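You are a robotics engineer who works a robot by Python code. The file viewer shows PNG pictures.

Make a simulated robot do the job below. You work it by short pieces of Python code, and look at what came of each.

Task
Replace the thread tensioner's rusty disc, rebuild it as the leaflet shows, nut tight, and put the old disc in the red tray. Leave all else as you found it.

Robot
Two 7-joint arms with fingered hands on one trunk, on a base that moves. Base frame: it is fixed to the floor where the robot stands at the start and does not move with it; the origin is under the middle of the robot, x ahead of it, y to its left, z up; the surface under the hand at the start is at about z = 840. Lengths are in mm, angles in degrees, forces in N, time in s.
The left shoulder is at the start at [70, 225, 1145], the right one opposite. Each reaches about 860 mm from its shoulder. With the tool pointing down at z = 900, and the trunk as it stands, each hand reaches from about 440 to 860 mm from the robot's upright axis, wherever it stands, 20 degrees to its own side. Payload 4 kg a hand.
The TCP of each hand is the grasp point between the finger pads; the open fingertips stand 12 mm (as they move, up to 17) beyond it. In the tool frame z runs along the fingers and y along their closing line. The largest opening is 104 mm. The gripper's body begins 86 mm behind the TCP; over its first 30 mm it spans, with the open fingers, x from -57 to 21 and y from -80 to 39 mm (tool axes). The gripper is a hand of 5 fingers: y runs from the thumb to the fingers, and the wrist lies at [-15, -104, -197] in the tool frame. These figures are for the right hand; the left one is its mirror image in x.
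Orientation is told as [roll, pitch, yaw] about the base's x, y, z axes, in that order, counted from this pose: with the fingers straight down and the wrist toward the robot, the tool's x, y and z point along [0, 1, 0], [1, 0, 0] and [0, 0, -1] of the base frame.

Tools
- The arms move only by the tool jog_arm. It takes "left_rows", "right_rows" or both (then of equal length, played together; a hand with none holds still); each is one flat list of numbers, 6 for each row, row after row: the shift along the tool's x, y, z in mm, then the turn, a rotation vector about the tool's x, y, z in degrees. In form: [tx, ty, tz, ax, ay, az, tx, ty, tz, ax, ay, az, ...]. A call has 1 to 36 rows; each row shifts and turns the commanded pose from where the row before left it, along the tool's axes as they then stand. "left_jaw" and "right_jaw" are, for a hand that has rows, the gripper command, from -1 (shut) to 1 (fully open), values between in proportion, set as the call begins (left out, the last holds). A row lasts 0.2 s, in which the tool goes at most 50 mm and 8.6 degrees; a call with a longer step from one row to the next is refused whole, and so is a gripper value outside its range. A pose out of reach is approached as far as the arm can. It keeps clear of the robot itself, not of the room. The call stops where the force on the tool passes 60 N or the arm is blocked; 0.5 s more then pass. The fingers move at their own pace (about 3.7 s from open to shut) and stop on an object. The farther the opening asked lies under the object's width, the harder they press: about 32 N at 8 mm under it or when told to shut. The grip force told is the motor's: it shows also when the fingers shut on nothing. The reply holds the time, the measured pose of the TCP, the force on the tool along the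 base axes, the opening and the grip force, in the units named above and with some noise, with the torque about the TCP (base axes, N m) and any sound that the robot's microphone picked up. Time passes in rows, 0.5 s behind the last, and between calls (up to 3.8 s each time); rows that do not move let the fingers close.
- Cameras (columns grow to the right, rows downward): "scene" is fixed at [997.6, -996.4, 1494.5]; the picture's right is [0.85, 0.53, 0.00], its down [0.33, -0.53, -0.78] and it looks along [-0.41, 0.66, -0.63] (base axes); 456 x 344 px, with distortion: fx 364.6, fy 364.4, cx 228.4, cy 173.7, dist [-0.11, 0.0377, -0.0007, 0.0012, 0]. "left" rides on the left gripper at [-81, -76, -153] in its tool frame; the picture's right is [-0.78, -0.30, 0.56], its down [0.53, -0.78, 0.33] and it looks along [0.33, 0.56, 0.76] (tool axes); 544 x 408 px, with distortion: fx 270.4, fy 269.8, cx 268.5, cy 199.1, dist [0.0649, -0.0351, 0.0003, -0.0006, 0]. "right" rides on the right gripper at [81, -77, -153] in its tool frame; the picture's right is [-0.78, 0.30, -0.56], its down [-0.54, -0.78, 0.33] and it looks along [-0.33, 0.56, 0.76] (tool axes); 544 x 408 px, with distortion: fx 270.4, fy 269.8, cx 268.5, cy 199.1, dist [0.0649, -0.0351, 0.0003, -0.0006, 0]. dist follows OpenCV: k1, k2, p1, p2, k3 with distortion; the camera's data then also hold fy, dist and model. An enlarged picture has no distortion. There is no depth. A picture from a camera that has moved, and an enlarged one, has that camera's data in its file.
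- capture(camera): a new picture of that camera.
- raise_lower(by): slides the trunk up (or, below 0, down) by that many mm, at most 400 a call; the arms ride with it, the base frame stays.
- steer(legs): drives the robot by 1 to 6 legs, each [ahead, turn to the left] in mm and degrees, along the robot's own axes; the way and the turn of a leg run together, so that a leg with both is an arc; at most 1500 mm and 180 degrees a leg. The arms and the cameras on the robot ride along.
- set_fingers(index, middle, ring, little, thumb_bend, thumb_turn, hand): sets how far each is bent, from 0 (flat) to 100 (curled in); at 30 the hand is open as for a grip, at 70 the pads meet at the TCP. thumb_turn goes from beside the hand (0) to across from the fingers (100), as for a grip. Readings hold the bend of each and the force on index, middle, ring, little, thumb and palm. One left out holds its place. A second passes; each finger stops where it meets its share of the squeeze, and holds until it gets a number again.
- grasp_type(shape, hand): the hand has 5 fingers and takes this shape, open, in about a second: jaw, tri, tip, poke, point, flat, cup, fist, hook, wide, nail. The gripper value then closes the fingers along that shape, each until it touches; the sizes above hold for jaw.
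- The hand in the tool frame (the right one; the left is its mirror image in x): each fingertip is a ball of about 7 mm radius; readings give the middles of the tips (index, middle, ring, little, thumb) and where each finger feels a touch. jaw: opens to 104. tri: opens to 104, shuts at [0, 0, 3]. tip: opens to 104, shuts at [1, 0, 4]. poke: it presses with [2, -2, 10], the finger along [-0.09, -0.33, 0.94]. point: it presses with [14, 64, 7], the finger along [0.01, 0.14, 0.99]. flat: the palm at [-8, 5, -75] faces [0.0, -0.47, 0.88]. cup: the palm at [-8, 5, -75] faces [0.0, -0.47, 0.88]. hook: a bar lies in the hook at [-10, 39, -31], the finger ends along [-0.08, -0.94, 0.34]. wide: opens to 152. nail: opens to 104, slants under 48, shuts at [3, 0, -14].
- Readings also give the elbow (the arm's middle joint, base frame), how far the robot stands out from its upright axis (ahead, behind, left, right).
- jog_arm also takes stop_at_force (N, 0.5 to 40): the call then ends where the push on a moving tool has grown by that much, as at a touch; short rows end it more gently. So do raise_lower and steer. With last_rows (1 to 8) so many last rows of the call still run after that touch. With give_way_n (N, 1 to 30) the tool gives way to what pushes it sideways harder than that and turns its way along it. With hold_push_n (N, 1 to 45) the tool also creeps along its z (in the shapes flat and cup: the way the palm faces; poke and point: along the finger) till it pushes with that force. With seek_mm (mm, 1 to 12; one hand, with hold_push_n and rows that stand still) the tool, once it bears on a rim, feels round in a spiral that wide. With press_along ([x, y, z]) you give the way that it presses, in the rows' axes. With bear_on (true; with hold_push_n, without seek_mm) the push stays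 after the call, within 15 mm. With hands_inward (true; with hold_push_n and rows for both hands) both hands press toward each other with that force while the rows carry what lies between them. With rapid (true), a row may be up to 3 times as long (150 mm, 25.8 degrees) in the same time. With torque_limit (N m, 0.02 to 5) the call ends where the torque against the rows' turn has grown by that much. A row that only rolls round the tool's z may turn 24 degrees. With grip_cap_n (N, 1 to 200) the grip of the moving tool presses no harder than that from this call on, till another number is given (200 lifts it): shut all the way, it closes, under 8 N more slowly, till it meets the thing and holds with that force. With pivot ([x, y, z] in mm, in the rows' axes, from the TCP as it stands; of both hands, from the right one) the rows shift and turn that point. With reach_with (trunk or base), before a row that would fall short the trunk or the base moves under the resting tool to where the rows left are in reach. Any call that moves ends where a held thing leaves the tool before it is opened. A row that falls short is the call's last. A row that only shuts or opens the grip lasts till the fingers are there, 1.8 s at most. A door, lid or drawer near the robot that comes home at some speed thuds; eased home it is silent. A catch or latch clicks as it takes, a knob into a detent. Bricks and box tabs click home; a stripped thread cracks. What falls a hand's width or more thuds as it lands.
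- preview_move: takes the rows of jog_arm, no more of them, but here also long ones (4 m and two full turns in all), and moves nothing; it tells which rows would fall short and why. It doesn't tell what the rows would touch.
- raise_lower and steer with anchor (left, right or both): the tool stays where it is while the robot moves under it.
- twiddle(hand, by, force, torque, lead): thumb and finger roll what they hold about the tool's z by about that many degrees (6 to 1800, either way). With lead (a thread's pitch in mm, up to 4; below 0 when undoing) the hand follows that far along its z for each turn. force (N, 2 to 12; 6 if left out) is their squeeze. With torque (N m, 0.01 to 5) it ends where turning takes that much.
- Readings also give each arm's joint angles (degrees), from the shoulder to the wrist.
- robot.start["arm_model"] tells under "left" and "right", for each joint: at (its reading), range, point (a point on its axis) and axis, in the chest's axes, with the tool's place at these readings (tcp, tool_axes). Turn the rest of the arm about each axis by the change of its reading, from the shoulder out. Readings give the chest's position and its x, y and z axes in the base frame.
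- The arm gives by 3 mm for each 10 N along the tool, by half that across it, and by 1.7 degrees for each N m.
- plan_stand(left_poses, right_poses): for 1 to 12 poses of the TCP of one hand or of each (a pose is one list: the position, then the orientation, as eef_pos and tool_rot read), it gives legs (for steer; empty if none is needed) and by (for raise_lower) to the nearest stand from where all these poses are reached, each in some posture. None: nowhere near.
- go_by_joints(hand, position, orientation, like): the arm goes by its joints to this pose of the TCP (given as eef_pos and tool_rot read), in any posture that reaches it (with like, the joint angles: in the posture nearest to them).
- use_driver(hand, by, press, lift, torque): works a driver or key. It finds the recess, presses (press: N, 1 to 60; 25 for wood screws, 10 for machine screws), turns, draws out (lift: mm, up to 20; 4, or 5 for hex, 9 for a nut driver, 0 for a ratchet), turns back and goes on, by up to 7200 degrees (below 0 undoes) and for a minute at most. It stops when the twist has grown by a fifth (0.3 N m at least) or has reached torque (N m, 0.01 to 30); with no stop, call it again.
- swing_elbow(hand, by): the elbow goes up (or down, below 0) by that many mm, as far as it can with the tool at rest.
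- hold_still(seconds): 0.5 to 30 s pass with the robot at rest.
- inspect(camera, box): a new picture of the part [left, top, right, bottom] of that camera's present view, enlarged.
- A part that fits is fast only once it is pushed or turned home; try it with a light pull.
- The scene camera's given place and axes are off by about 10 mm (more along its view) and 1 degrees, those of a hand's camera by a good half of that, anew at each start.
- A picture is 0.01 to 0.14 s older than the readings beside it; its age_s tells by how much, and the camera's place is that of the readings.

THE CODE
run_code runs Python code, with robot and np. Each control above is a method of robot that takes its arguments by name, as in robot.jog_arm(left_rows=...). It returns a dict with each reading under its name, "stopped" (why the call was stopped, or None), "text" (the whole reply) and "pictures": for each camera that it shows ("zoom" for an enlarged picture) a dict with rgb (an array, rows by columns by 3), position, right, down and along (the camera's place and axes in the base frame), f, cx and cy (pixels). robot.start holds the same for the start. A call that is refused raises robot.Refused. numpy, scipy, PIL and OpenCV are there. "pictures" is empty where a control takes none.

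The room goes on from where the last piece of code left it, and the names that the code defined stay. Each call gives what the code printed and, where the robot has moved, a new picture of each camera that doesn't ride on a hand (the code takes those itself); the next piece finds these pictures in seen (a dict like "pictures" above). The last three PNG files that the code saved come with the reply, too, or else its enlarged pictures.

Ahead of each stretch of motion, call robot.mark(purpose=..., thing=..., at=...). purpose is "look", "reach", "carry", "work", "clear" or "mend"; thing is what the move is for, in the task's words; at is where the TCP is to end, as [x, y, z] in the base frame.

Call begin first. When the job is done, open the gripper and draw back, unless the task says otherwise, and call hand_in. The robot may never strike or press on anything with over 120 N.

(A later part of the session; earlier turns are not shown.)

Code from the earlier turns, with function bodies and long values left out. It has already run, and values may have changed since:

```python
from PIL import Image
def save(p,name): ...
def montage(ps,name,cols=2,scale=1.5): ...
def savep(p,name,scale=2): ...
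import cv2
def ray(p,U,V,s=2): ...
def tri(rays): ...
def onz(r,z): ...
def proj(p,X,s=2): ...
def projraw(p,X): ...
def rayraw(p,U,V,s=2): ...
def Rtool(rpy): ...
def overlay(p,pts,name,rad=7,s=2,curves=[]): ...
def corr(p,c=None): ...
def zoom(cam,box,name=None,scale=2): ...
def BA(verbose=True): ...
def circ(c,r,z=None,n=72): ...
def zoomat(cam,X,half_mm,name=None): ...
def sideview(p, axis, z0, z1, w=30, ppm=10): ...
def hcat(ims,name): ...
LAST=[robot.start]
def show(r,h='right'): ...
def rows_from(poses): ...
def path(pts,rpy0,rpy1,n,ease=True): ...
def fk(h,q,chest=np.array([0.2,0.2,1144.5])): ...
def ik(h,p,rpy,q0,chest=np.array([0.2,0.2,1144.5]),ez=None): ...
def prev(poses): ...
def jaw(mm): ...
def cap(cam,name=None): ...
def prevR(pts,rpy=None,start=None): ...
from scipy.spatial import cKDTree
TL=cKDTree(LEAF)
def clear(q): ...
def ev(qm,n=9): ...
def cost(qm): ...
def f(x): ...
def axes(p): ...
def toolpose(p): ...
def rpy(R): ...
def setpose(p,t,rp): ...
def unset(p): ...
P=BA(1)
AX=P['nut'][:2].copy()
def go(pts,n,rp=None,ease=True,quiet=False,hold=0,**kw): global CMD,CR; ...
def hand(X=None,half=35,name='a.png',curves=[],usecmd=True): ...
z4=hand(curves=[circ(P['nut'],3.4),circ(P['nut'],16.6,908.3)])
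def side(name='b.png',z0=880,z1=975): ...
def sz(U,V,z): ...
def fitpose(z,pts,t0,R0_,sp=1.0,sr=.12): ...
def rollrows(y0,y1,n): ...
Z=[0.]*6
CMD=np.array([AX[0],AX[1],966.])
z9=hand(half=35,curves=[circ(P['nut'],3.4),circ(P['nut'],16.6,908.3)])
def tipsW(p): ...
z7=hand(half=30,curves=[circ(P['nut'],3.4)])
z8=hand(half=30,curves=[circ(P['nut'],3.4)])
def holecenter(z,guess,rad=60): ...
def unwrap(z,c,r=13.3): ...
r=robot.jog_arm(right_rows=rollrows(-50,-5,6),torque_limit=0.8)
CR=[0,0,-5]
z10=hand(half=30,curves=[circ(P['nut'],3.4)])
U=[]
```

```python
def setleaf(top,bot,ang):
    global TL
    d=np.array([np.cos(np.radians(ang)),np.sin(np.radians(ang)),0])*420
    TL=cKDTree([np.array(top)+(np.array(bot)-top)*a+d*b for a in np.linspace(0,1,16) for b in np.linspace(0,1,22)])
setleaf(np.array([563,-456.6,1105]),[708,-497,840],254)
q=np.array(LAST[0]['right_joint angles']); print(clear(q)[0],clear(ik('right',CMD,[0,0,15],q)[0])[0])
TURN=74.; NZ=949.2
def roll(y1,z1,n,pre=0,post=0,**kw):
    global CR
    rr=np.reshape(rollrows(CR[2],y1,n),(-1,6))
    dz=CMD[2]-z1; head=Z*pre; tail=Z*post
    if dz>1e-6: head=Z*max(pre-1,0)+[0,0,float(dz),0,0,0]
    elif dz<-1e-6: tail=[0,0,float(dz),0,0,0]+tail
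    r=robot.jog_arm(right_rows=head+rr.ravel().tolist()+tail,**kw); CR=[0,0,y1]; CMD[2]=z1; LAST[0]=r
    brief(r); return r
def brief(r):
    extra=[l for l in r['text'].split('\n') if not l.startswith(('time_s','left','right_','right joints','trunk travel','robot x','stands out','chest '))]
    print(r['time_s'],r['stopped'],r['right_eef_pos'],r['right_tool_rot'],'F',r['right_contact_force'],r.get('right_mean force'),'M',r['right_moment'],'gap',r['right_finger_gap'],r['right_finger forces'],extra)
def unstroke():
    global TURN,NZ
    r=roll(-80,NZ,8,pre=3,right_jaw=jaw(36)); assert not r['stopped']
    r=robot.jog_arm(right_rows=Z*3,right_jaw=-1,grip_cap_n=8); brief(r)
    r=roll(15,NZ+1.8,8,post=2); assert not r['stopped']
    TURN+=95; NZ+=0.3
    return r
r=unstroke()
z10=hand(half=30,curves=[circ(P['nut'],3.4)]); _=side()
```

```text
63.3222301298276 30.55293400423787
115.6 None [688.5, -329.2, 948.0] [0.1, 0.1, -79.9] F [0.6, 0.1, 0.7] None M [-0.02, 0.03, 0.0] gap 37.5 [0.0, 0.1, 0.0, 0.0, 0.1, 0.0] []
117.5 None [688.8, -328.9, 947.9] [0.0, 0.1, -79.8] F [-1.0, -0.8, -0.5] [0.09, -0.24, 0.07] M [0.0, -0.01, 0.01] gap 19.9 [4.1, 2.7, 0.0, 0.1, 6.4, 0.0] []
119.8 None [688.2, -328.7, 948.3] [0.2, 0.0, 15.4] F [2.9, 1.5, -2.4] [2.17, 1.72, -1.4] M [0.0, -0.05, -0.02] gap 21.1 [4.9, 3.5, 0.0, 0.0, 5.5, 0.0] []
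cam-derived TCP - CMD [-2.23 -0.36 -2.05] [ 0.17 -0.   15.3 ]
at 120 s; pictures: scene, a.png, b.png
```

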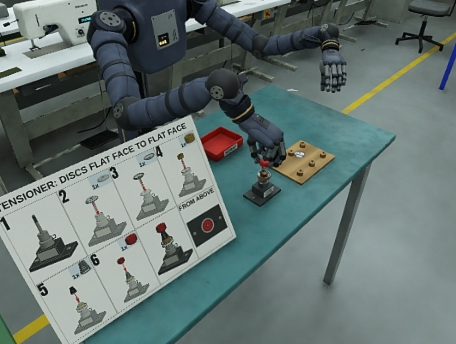

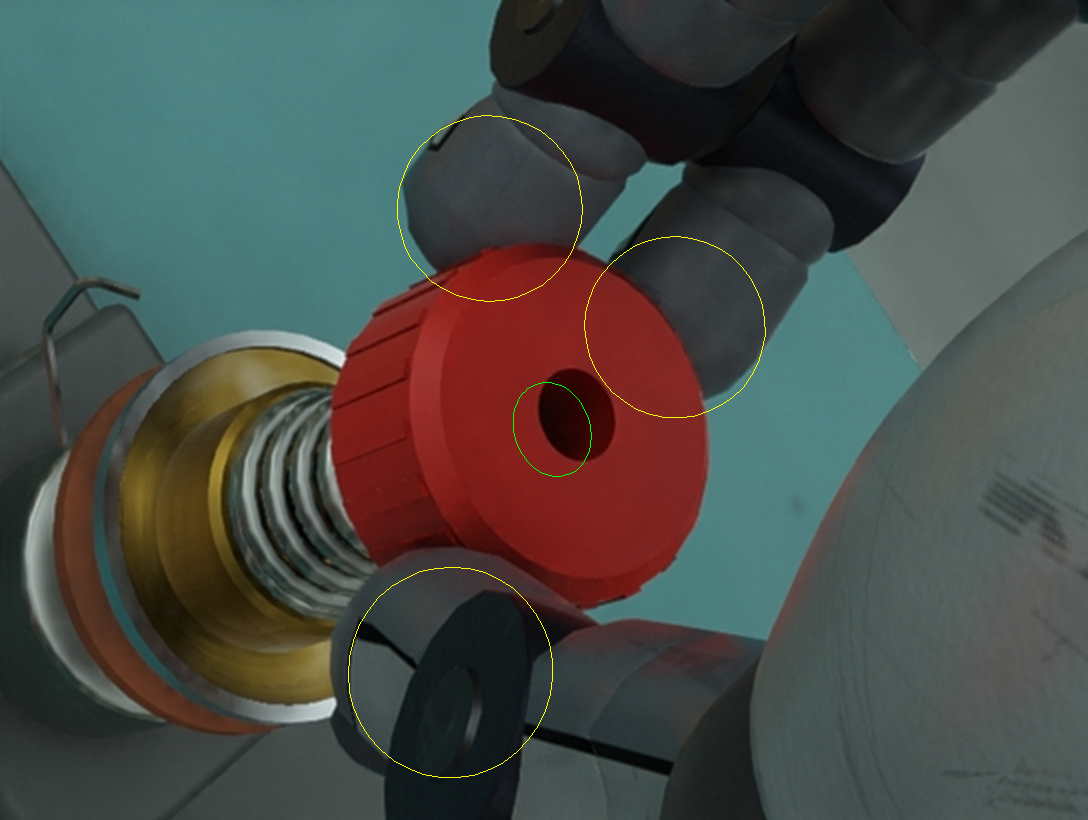

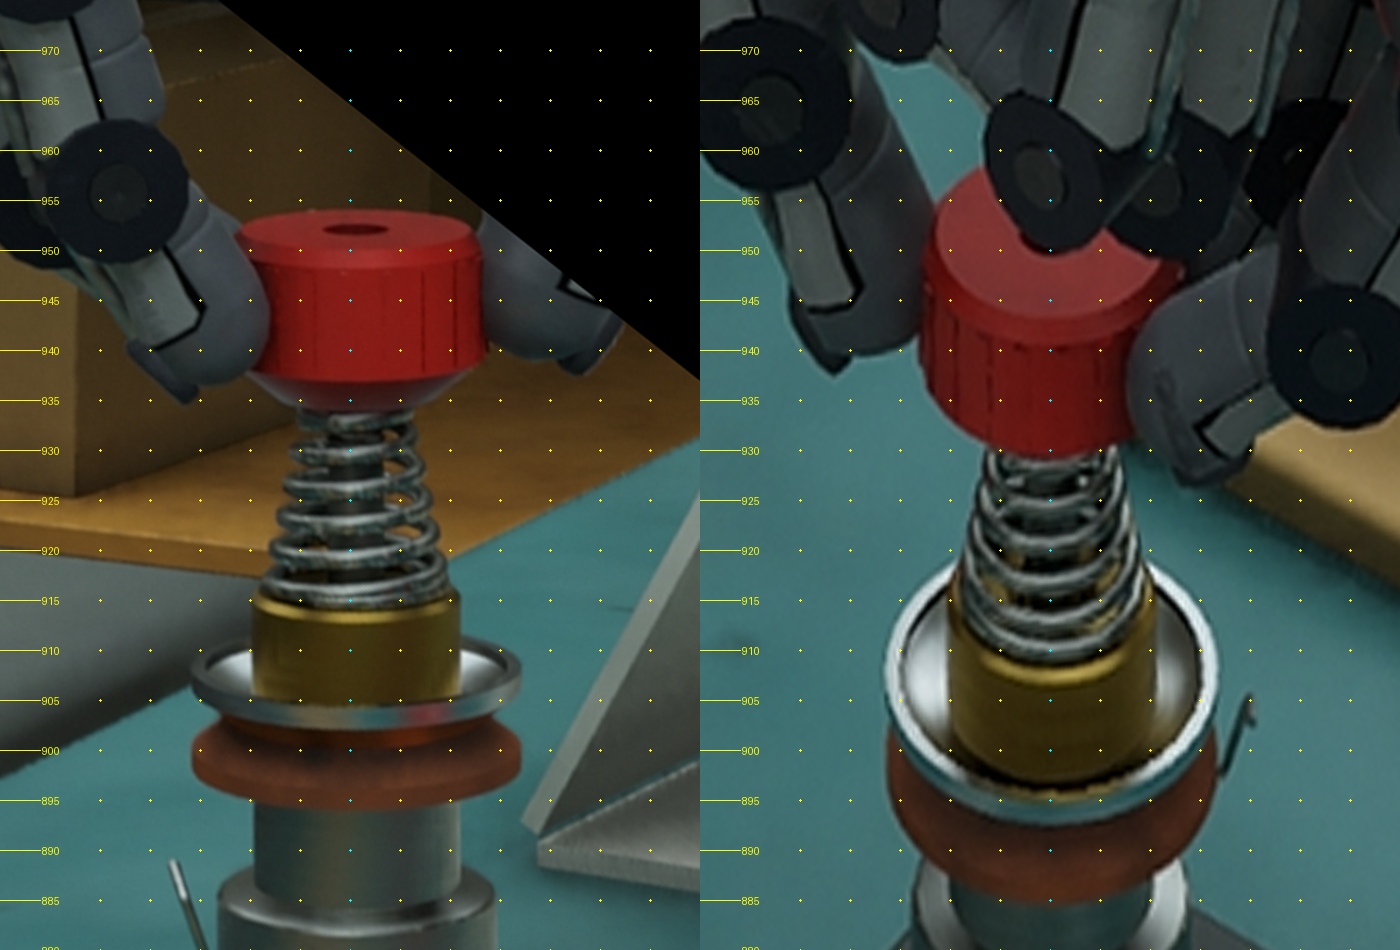

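```python
for i in range(6):
    r=unstroke(); NZ-=0.05
    if r['right_mean force'][2]>-0.55 or 'leant' in r['text']: break
print(TURN,NZ)
z10=hand(half=30,curves=[circ(P['nut'],3.4)]); _=side()
```

```text
123.3 None [688.7, -328.6, 949.2] [0.1, 0.0, -80.4] F [-0.7, 0.2, 0.3] None M [0.04, 0.01, 0.01] gap 35.0 [0.0, 0.0, 0.0, 0.0, 0.1, 0.0] []
125.2 None [688.3, -328.1, 949.2] [0.0, 0.2, -80.1] F [-0.8, 1.3, 0.0] [-0.24, 0.66, 0.21] M [0.03, 0.02, -0.01] gap 18.0 [3.7, 3.2, 0.1, 0.0, 8.3, 0.0] []
127.7 None [688.3, -329.1, 949.7] [0.2, 0.0, 14.9] F [-1.4, -1.7, -1.2] [-1.46, -1.44, -0.95] M [-0.02, 0.01, 0.0] gap 17.1 [3.6, 3.4, 0.1, 0.0, 8.5, 0.0] []
131.2 None [688.3, -328.9, 949.6] [0.1, 0.0, -79.8] F [0.3, 0.0, -0.3] None M [-0.01, 0.0, 0.03] gap 36.5 [0.1, 0.0, 0.0, 0.1, 0.0, 0.0] []
133.0 None [688.5, -328.7, 949.1] [0.0, -0.1, -79.8] F [0.2, -0.4, -0.3] [-0.1, -0.2, 0.28] M [0.0, 0.0, -0.01] gap 18.0 [4.5, 3.6, 0.0, 0.1, 7.7, 0.0] []
135.3 None [688.1, -328.1, 950.2] [0.2, 0.0, 14.7] F [0.6, 1.4, -2.0] [-0.3, 1.15, -2.17] M [-0.03, -0.03, -0.02] gap 17.5 [4.5, 3.3, 0.0, 0.0, 7.5, 0.0] []
138.7 None [688.1, -328.1, 950.6] [0.1, 0.1, -80.2] F [0.4, -0.4, -0.2] None M [0.0, 0.01, 0.0] gap 37.1 [0.0, 0.1, 0.1, 0.0, 0.0, 0.0] []
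140.6 None [687.6, -328.4, 950.2] [0.0, 0.0, -79.9] F [-0.1, -2.5, 0.6] [0.16, -0.54, 0.09] M [-0.04, 0.0, 0.02] gap 19.9 [2.7, 3.8, 0.1, 0.0, 4.7, 0.0] []
142.9 None [689.5, -328.8, 949.8] [0.0, 0.0, 15.1] F [2.2, -0.6, -1.3] [2.2, -0.81, -1.34] M [0.01, -0.04, -0.02] gap 18.4 [3.2, 5.8, 0.0, 0.0, 6.0, 0.1] []
146.4 None [687.5, -328.2, 949.8] [-0.1, 0.0, -80.2] F [0.2, 0.4, 0.0] None M [-0.01, 0.0, -0.03] gap 35.7 [0.1, 0.0, 0.1, 0.0, 0.1, 0.1] []
148.3 None [687.1, -328.5, 949.7] [0.1, 0.1, -80.1] F [1.3, 0.2, 0.6] [0.35, -0.21, 0.23] M [-0.01, 0.01, -0.01] gap 16.8 [4.7, 1.7, 0.0, 0.0, 6.1, 0.1] []
150.8 None [687.7, -328.7, 950.2] [0.3, 0.2, 15.2] F [2.3, -2.1, -1.8] [1.85, -1.79, -2.18] M [0.01, -0.02, 0.03] gap 17.8 [5.3, 3.9, 0.1, 0.0, 7.1, 0.1] []
154.3 None [687.5, -328.5, 949.7] [0.1, 0.0, -80.2] F [-0.5, -0.2, 1.1] None M [0.03, 0.01, 0.01] gap 34.8 [0.0, 0.0, 0.0, 0.0, 0.0, 0.1] []
156.1 None [687.5, -328.3, 949.7] [0.1, -0.1, -80.0] F [0.8, 0.5, 0.6] [0.0, 0.27, 0.14] M [-0.01, -0.02, -0.01] gap 17.1 [4.4, 3.6, 0.0, 0.0, 8.4, 0.1] []
158.5 None [689.1, -329.5, 950.1] [0.1, 0.0, 15.3] F [0.3, 0.7, -2.5] [1.33, 0.25, -2.79] M [0.02, 0.0, 0.0] gap 17.0 [4.8, 3.8, 0.0, 0.0, 7.0, 0.0] []
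162.0 None [689.3, -329.4, 950.5] [-0.2, -0.3, -80.5] F [0.0, 0.1, -0.9] None M [0.02, -0.01, -0.03] gap 38.0 [0.1, 0.0, 0.0, 0.0, 0.0, 0.0] []
164.0 None [688.9, -329.0, 950.0] [-0.2, -0.1, -80.1] F [0.3, -1.5, 0.2] [0.36, -0.67, 0.34] M [0.02, 0.0, 0.01] gap 21.1 [2.2, 2.8, 0.0, 0.0, 3.6, 0.0] []
166.3 None [687.7, -328.6, 951.6] [0.0, -0.2, 15.1] F [1.6, 0.8, -1.7] [1.4, 0.49, -1.47] M [-0.01, -0.03, -0.01] gap 22.1 [1.9, 3.1, 0.0, 0.0, 3.2, 0.0] []
739.0 951.0
cam-derived TCP - CMD [-0.87  0.17 -2.47] [-0.   -0.19 15.14]
at 166 s; pictures: scene, a.png, b.png
```

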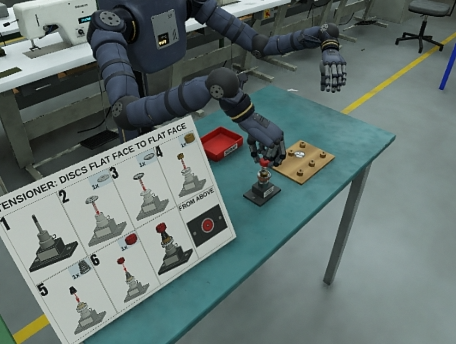

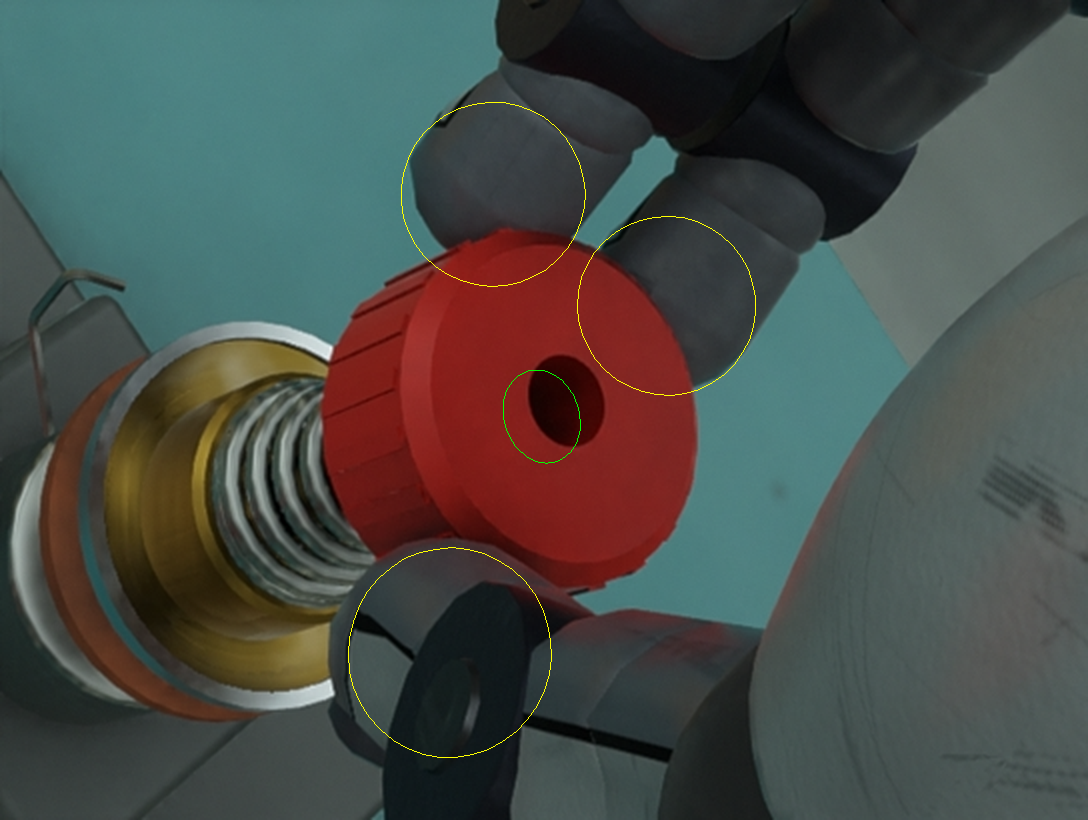

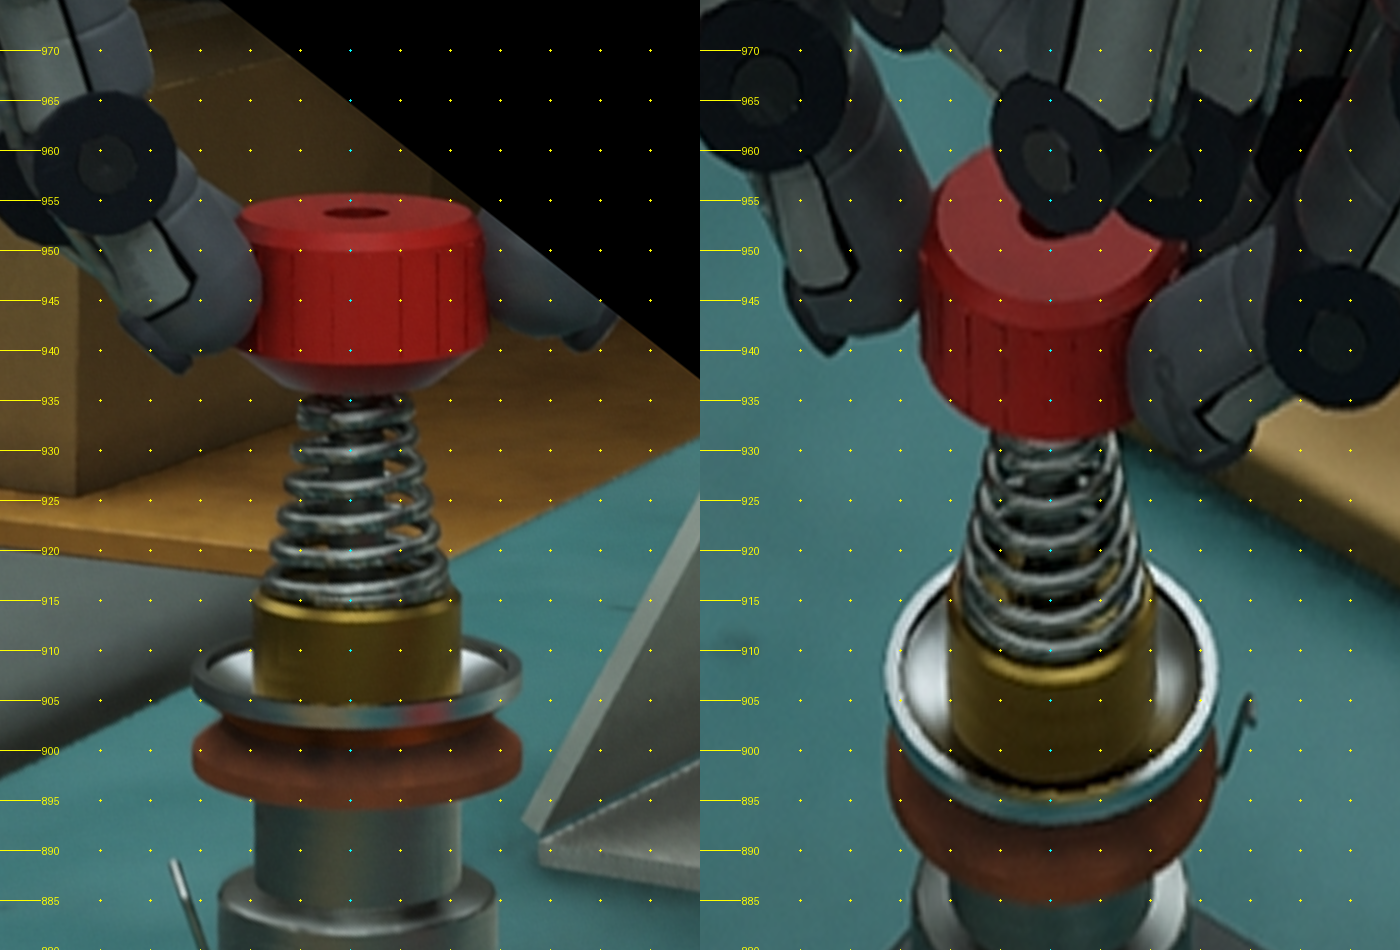

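```python
for i in range(6):
    r=unstroke(); NZ-=0.05
    if r['right_mean force'][2]>-0.55 or 'leant' in r['text']: break
print(TURN,NZ)
z10=hand(half=30,curves=[circ(P['nut'],3.4)]); _=side()
```

```text
169.8 None [688.2, -329.2, 950.2] [-0.2, 0.0, -80.0] F [0.2, 0.1, -0.1] None M [0.0, -0.01, 0.0] gap 38.2 [0.1, 0.0, 0.0, 0.0, 0.0, 0.0] []
171.8 None [687.8, -328.3, 951.3] [-0.2, 0.0, -79.9] F [0.7, -2.0, 0.1] [0.26, -0.58, 0.34] M [-0.02, 0.0, 0.03] gap 19.8 [4.1, 3.7, 0.1, 0.0, 6.3, 0.1] []
174.1 None [688.7, -329.0, 951.0] [0.0, 0.0, 15.0] F [3.2, -0.1, -2.2] [2.1, -0.32, -0.71] M [-0.01, -0.02, -0.02] gap 20.7 [4.1, 4.6, 0.0, 0.1, 5.6, 0.0] []
177.5 None [687.4, -328.4, 950.9] [0.1, -0.1, -80.1] F [-0.5, -0.5, -0.7] None M [0.02, -0.01, 0.03] gap 37.1 [0.0, 0.1, 0.0, 0.0, 0.0, 0.0] []
179.4 None [687.3, -328.8, 950.7] [0.2, -0.1, -79.8] F [0.1, -0.4, 0.6] [-0.09, -0.19, 0.23] M [-0.02, 0.03, -0.02] gap 19.1 [3.4, 2.6, 0.0, 0.0, 5.6, 0.0] []
181.8 None [688.1, -328.5, 950.7] [-0.1, 0.1, 14.9] F [-1.3, 0.4, -2.9] [-0.59, -0.08, -2.72] M [0.0, -0.01, -0.01] gap 18.1 [3.9, 3.0, 0.1, 0.0, 7.1, 0.0] []
185.3 None [687.0, -327.9, 950.7] [-0.1, 0.1, -80.0] F [-0.6, -0.6, 0.1] None M [-0.04, 0.0, 0.01] gap 35.9 [0.0, 0.0, 0.0, 0.1, 0.0, 0.1] []
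187.2 None [687.2, -327.7, 950.9] [-0.2, 0.0, -79.8] F [0.0, 1.2, 0.1] [-0.06, 0.18, 0.19] M [0.0, 0.02, 0.01] gap 20.8 [2.1, 2.6, 0.1, 0.0, 5.5, 0.0] []
189.6 None [687.2, -329.7, 951.6] [0.0, 0.1, 15.0] F [-0.9, -0.5, -1.3] [-0.65, -1.78, -1.62] M [0.0, 0.06, 0.0] gap 20.6 [2.5, 3.8, 0.0, 0.0, 6.6, 0.1] []
193.0 None [688.1, -327.6, 951.8] [0.1, 0.2, -80.2] F [0.3, 0.7, 0.4] None M [-0.02, -0.02, -0.03] gap 35.0 [0.0, 0.1, 0.0, 0.0, 0.0, 0.0] []
195.1 None [687.6, -329.3, 951.6] [0.1, 0.1, -79.7] F [-0.5, 0.2, 0.0] [-0.06, -0.48, 0.12] M [0.03, -0.03, 0.04] gap 18.7 [3.3, 3.2, 0.0, 0.0, 6.2, 0.0] []
197.4 None [688.4, -329.3, 952.5] [0.1, 0.0, 15.0] F [-1.0, 0.9, -2.1] [-0.63, 0.0, -2.25] M [0.0, 0.06, 0.02] gap 17.0 [3.7, 3.0, 0.0, 0.1, 7.5, 0.1] []
200.9 None [688.1, -327.6, 953.0] [0.2, -0.1, -79.9] F [-0.5, 0.6, 0.2] None M [-0.03, 0.0, 0.04] gap 33.9 [0.0, 0.1, 0.0, 0.1, 0.0, 0.1] []
202.7 None [687.8, -328.7, 951.9] [0.0, -0.1, -79.7] F [0.1, 0.6, -0.2] [0.08, 0.1, 0.33] M [-0.03, 0.01, 0.0] gap 18.4 [4.1, 3.9, 0.1, 0.0, 8.0, 0.0] []
205.0 None [690.0, -329.1, 952.9] [0.0, 0.1, 15.1] F [-0.8, 0.2, -2.4] [-0.42, -0.39, -2.0] M [-0.02, 0.01, -0.01] gap 18.2 [3.7, 3.7, 0.0, 0.1, 8.1, 0.1] []
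208.6 None [686.5, -327.9, 951.8] [0.2, -0.1, -80.0] F [-0.1, 0.0, 1.2] None M [-0.03, 0.01, 0.02] gap 34.8 [0.0, 0.1, 0.1, 0.0, 0.1, 0.0] []
210.3 None [688.8, -329.0, 952.0] [0.3, 0.1, -79.8] F [-1.5, 0.0, 0.5] [-0.04, -0.31, -0.11] M [-0.02, -0.01, -0.02] gap 17.1 [4.3, 4.0, 0.0, 0.1, 8.1, 0.0] []
212.6 None [688.4, -328.9, 953.4] [0.0, 0.1, 15.2] F [1.1, 0.1, -1.3] [0.86, -1.24, -1.34] M [0.0, 0.01, -0.01] gap 17.5 [4.0, 3.9, 0.0, 0.0, 7.4, 0.1] []
1309.0 952.5
cam-derived TCP - CMD [-1.49 -0.51 -1.87] [-0.1  -0.04 15.24]
at 213 s; pictures: scene, a.png, b.png
```

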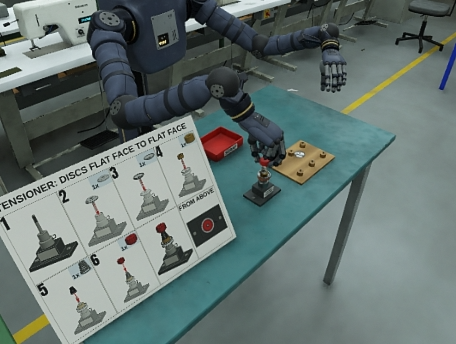

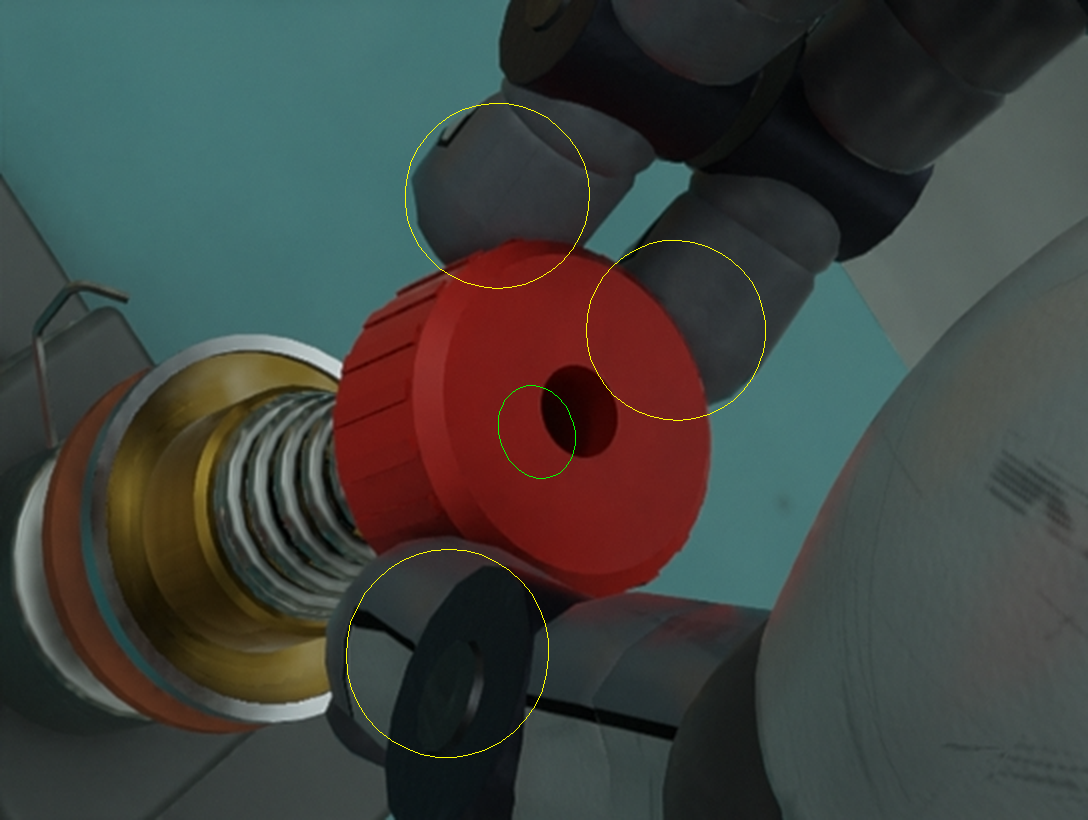

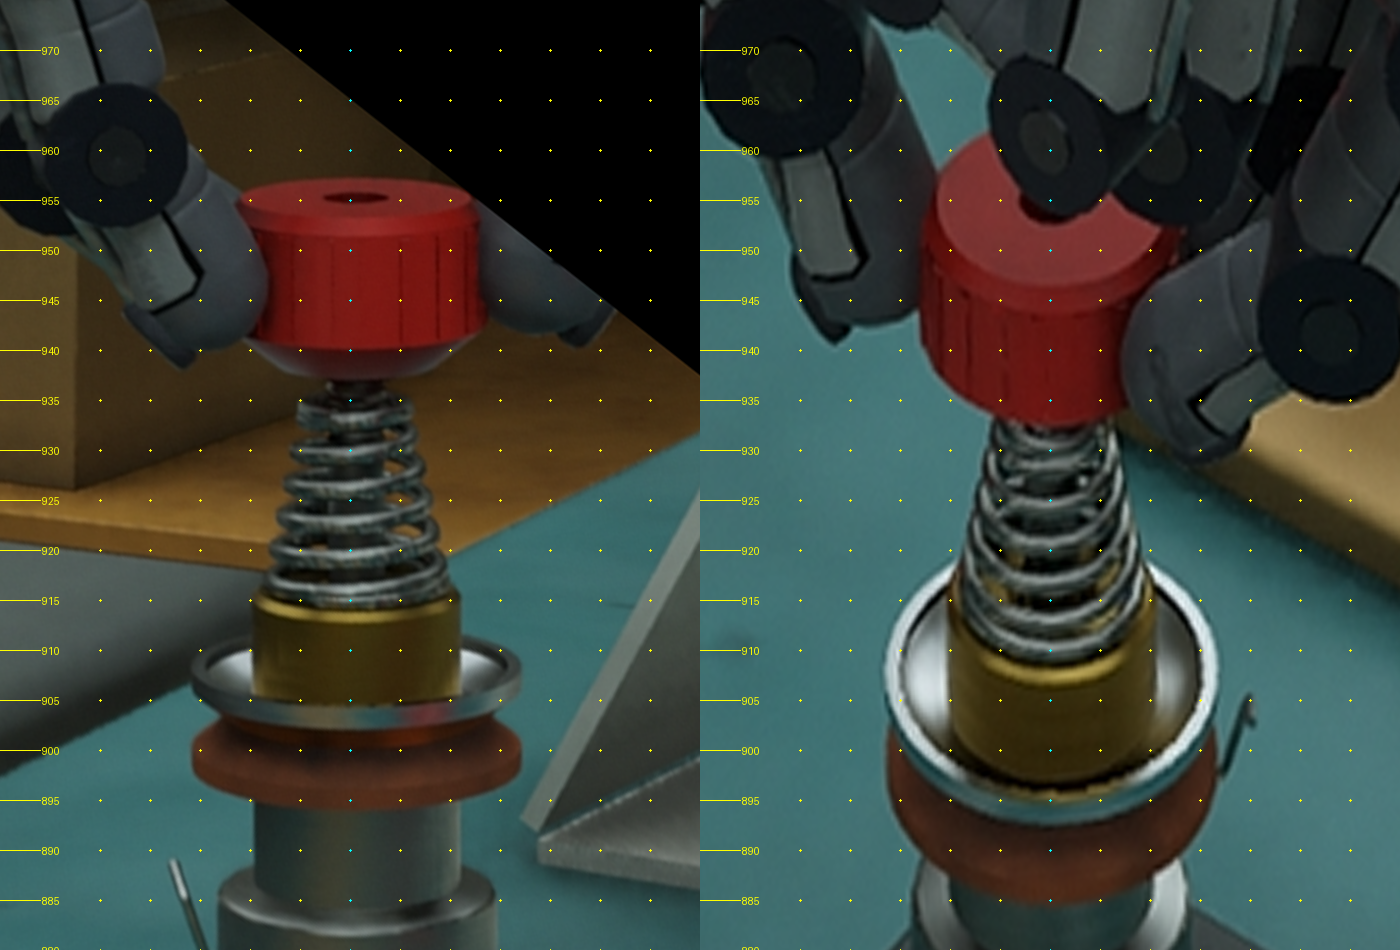

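```python
NZ+=0.6
for i in range(6):
    r=unstroke(); NZ-=0.03
    if r['right_mean force'][2]>-0.55 or 'leant' in r['text']: break
print(TURN,NZ)
z10=hand(half=30,curves=[circ(P['nut'],3.4)]); _=side()
```

```text
216.1 None [687.4, -327.9, 953.6] [0.1, -0.1, -80.3] F [-1.1, -0.9, -0.3] None M [0.02, -0.02, 0.01] gap 33.9 [0.1, 0.0, 0.0, 0.0, 0.1, 0.0] []
217.9 None [687.4, -328.1, 953.1] [0.0, -0.1, -80.1] F [0.6, -0.6, -0.3] [0.25, -0.14, 0.24] M [0.03, 0.01, -0.01] gap 19.3 [3.3, 2.6, 0.1, 0.0, 5.4, 0.1] []
220.5 None [688.7, -329.5, 953.4] [0.2, 0.0, 15.0] F [-0.3, 1.1, -2.1] [1.17, -0.17, -1.82] M [0.04, -0.01, -0.01] gap 18.8 [4.2, 3.7, 0.1, 0.1, 7.2, 0.1] []
224.2 None [686.8, -329.4, 952.0] [0.2, 0.2, -80.1] F [-0.7, 0.2, 0.8] None M [0.01, -0.03, 0.01] gap 34.2 [0.0, 0.0, 0.0, 0.1, 0.0, 0.1] []
225.9 None [687.1, -329.0, 952.1] [0.2, 0.1, -79.8] F [0.0, -1.0, 0.5] [0.07, -0.76, 0.05] M [0.01, 0.01, -0.01] gap 17.7 [5.3, 2.9, 0.0, 0.0, 7.6, 0.0] []
228.2 None [688.7, -329.3, 955.0] [0.2, 0.1, 15.1] F [0.2, -0.6, -0.1] [0.56, -0.27, -0.33] M [0.01, -0.03, 0.0] gap 17.6 [5.1, 3.1, 0.1, 0.1, 7.6, 0.0] []
1499.0 953.64
cam-derived TCP - CMD [-2.38  1.28 -0.  ] [ 0.17  0.07 15.22]
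at 228 s; pictures: scene, a.png, b.png
```

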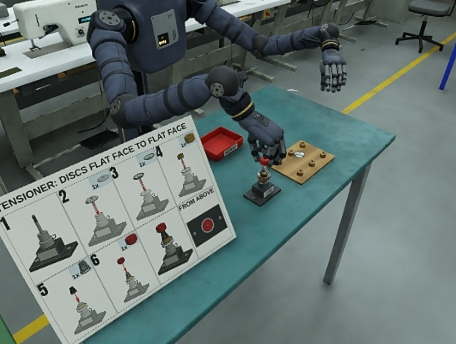

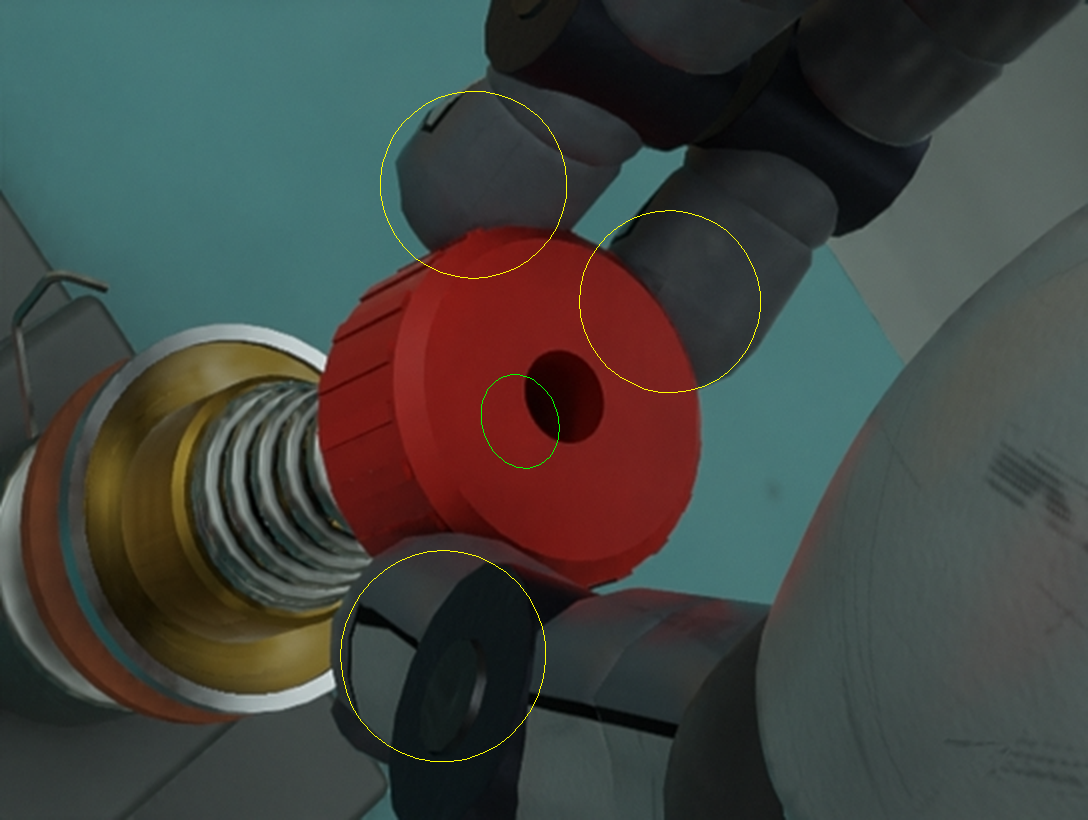

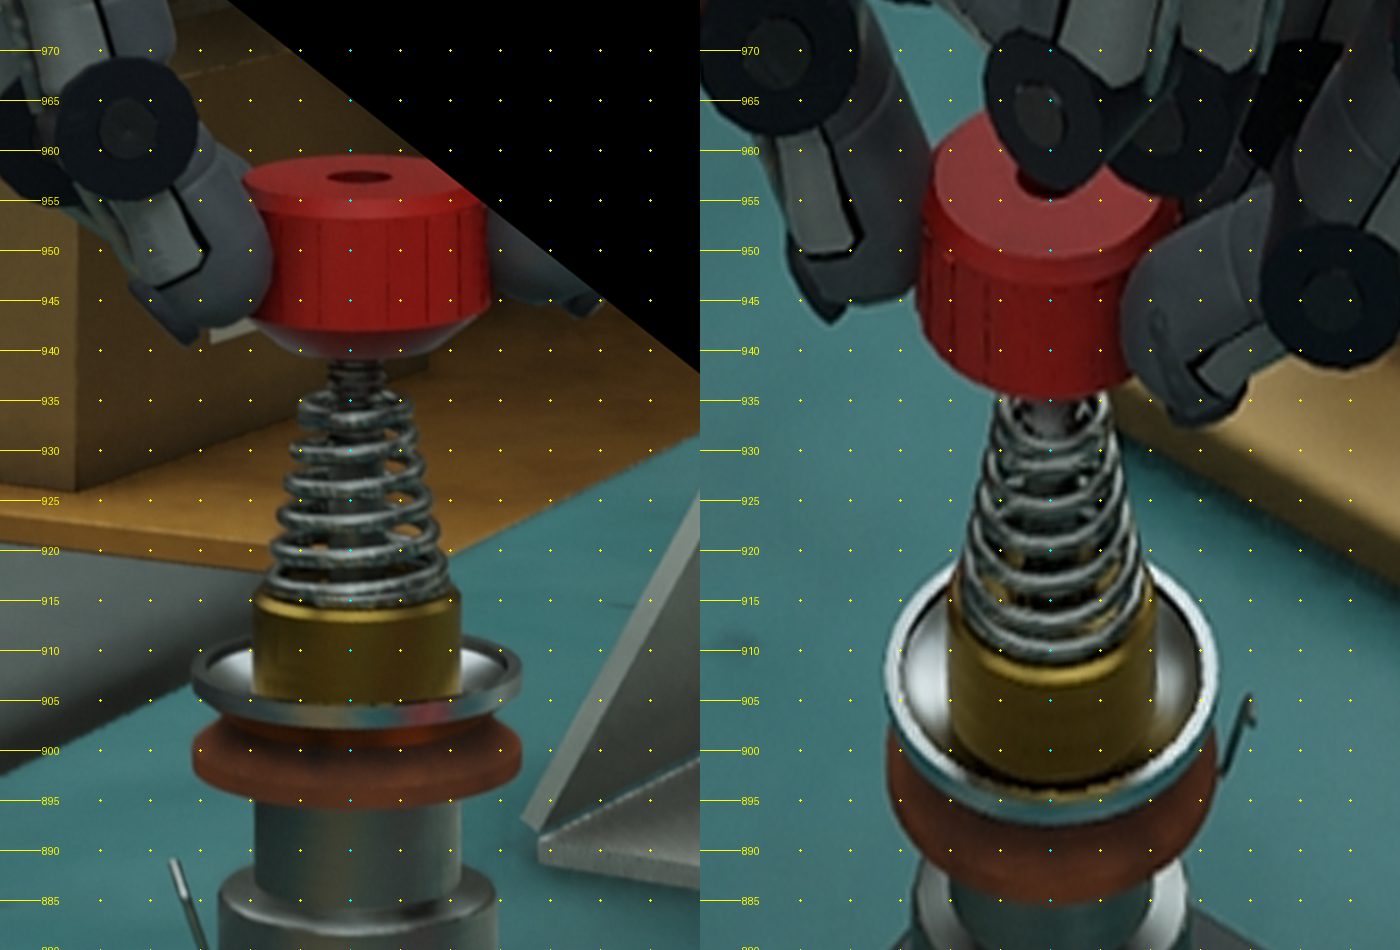

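```python
def prevR(pts,rp):
    poses=[(CMD,Rtool(CR))]+[(np.array(p,float),Rtool(rp)) for p in pts]
    return [l for l in robot.preview_move(right_rows=rows_from(poses))['text'].split('\n') if 'fingertips' not in l]
pg=P['pFL']
for y in (10,0,-10):
    print(y,prevR([CMD+[0,0,15],pg+[0,0,40],pg+[0,0,5]],[0,0,y]),ik('right',pg+[0,0,8],[0,0,y],np.array([55,5,-15,60,0,-80,20.])))
```

```text
10 ['every row is in reach'] (array([ 63.69,  -4.55, -15.29,  41.03,   9.54, -67.  ,   4.06]), np.float64(0.002362566431606015))
0 ['every row is in reach'] (array([ 63.44,  -5.76, -16.84,  41.57,   2.67, -68.51,  16.63]), np.float64(0.0020365451657765347))
-10 ['every row is in reach'] (array([ 64.27,  -7.33, -18.13,  39.81,  -3.73, -70.35,  28.69]), np.float64(0.002301659411849478))
at 228 s; pictures: scene
```

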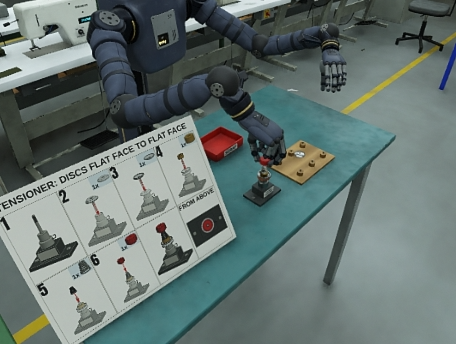

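```python
robot.mark(purpose='carry',thing='nut',at=[771,-91,873])
r=go([CMD+[0,0,20],CMD+[10,30,25],[pg[0],pg[1],930],[pg[0],pg[1],886]],16,rp=[0,0,0])
def side2(c,z0,z1,name='b.png',w=35,ppm=10):
    a=zoomat('left',[c[0],c[1],(z0+z1)/2],45); b=zoomat('scene',[c[0],c[1],(z0+z1)/2],50)
    hcat([sideview(a,c,z0,z1,w=w,ppm=ppm),sideview(b,c,z0,z1,w=w,ppm=ppm)],name); return a,b
z11=hand(half=35,curves=[circ(pg,1.4),circ(pg,9.2,859.6)]); _=side2(pg,835,905)
_=side('c.png',895,955)
```

```text
t 231.8 stopped: None
  eef_pos [770.4, -90.6, 886.8]
  tool_rot [0.4, 0.0, 0.3]
  contact_force [-0.4, -0.9, 0.2]
  moment [0.0, 0.01, 0.01]
  finger_gap 17.7
  gripper_force 8.1
  finger forces [6.4, 2.8, 0.0, 0.1, 8.2, 0.1]
  fingertips [[8.2, 13.9, 3.7], [-9.1, 15.7, 2.5], [-25.1, -5.3, -66.1], [-37.2, -5.1, -70.6], [-0.4, -18.3, 3.3]]
  elbow [382.2, -224.1, 1031.7]
  | right_touch: [[6.6, 10.8, 3.9], [-5.7, 11.2, 3.0], -, -, [0.5, -12.7, 3.1]]
  | right joints allow a turn about the tool's z of: [40.0, -40.0]
cam-derived TCP - CMD [-2.41  0.18 -0.46] [0.26 0.08 0.34]
at 232 s; pictures: scene, a.png, b.png, c.png
```

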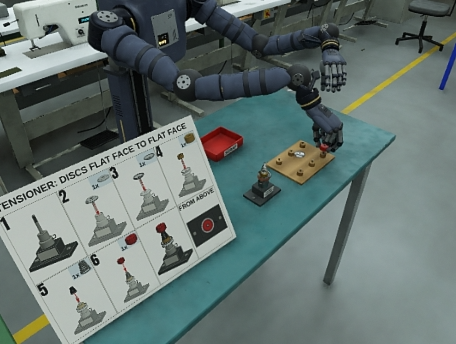

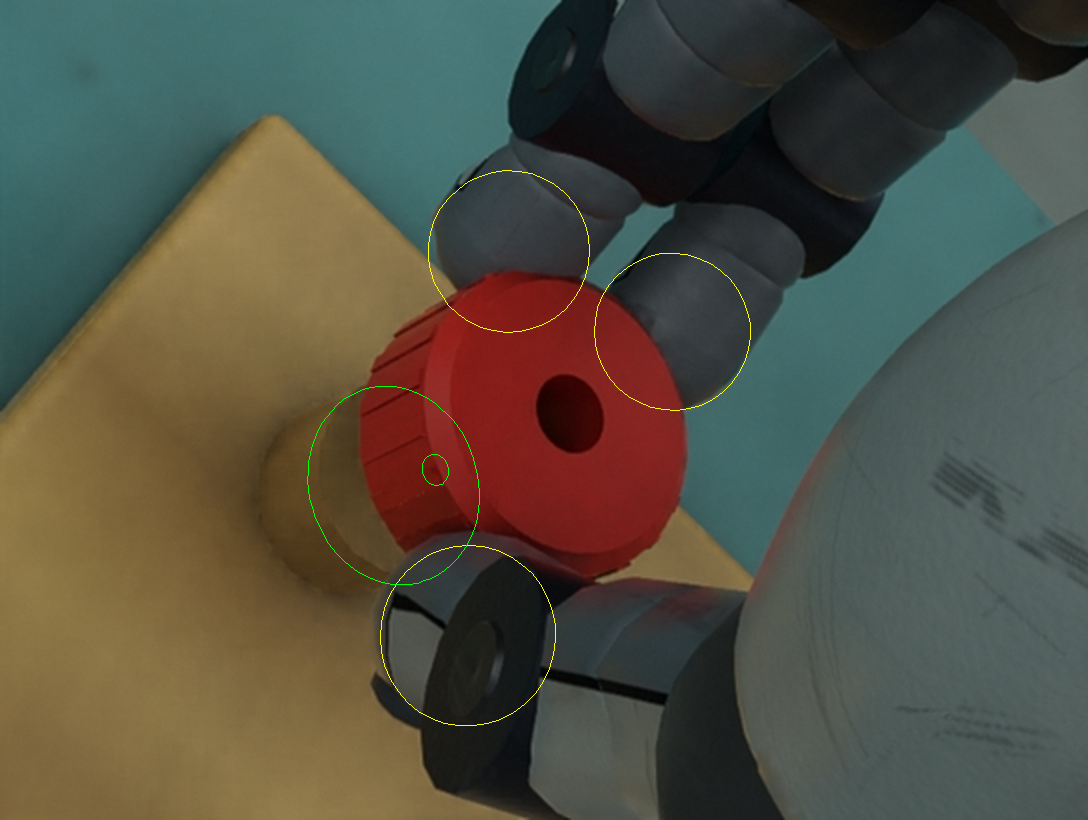

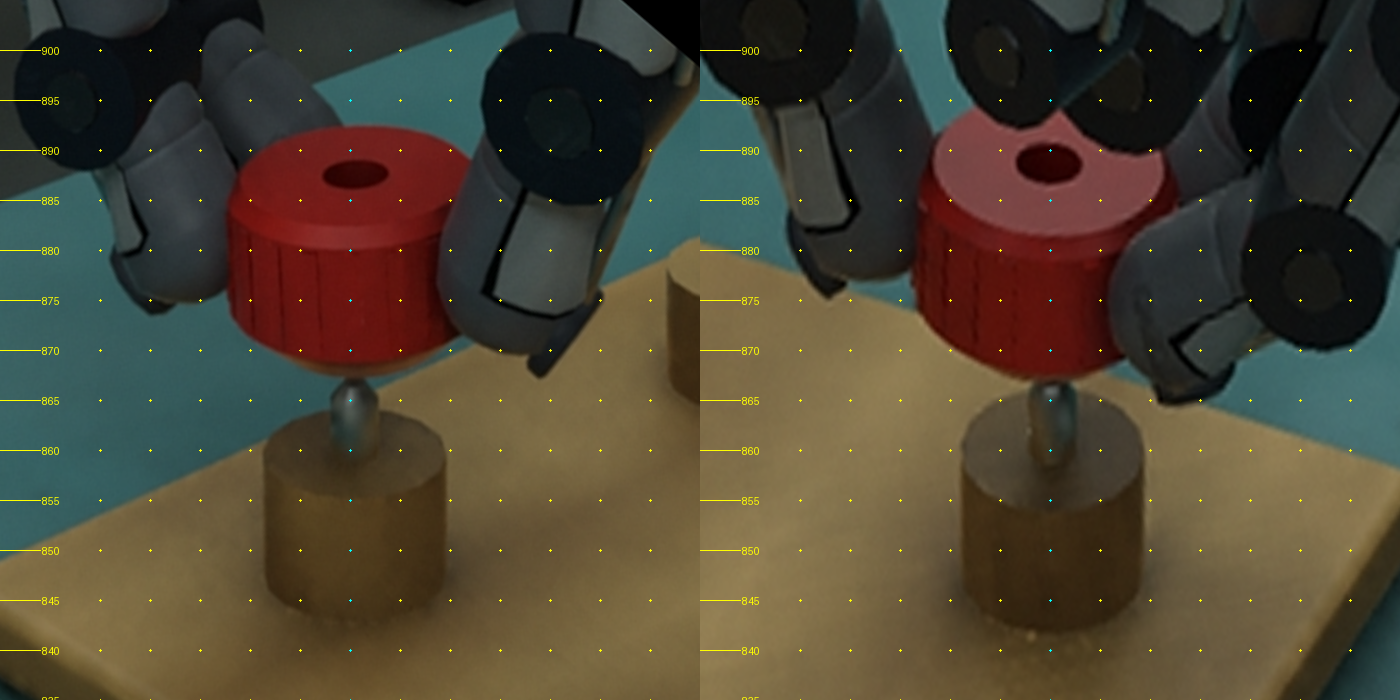

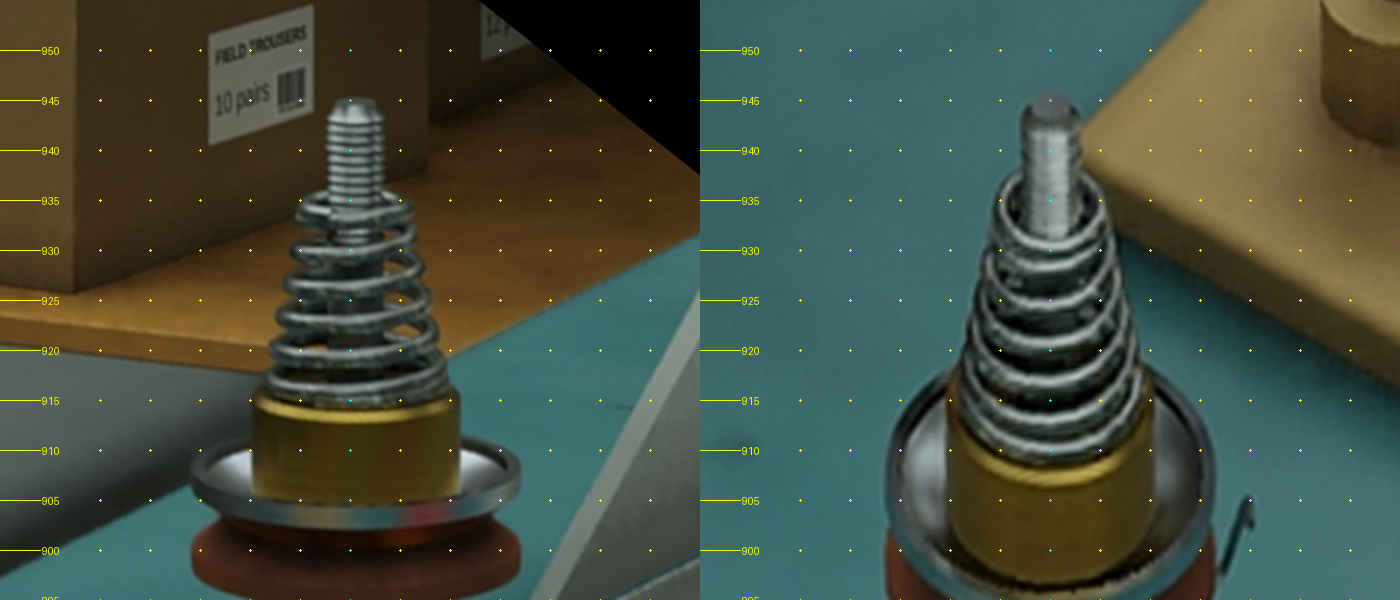

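```python
POST=np.array([AX[0],AX[1],944.7])
r=go(CMD+[0.2,-0.2,-12.6],5,stop_at_force=2.5)
_=side2(pg,835,905)
```

```text
t 233.0 stopped: None
  eef_pos [770.7, -90.8, 874.6]
  tool_rot [0.2, 0.0, 0.3]
  contact_force [0.1, -0.7, 0.7]
  moment [-0.01, -0.01, 0.0]
  finger_gap 17.7
  gripper_force 8.0
  finger forces [6.5, 2.9, 0.0, 0.1, 8.4, 0.1]
  fingertips [[8.2, 13.9, 3.7], [-9.1, 15.7, 2.5], [-25.1, -5.3, -66.1], [-37.2, -5.1, -70.6], [-0.4, -18.3, 3.3]]
  elbow [381.6, -221.7, 1032.7]
  | right_touch: [[6.5, 11.4, 4.3], [-6.0, 11.1, 2.6], -, -, [-0.3, -13.3, 3.0]]
  | right joints allow a turn about the tool's z of: [30.0, -40.0]
at 233 s; pictures: scene, b.png
```

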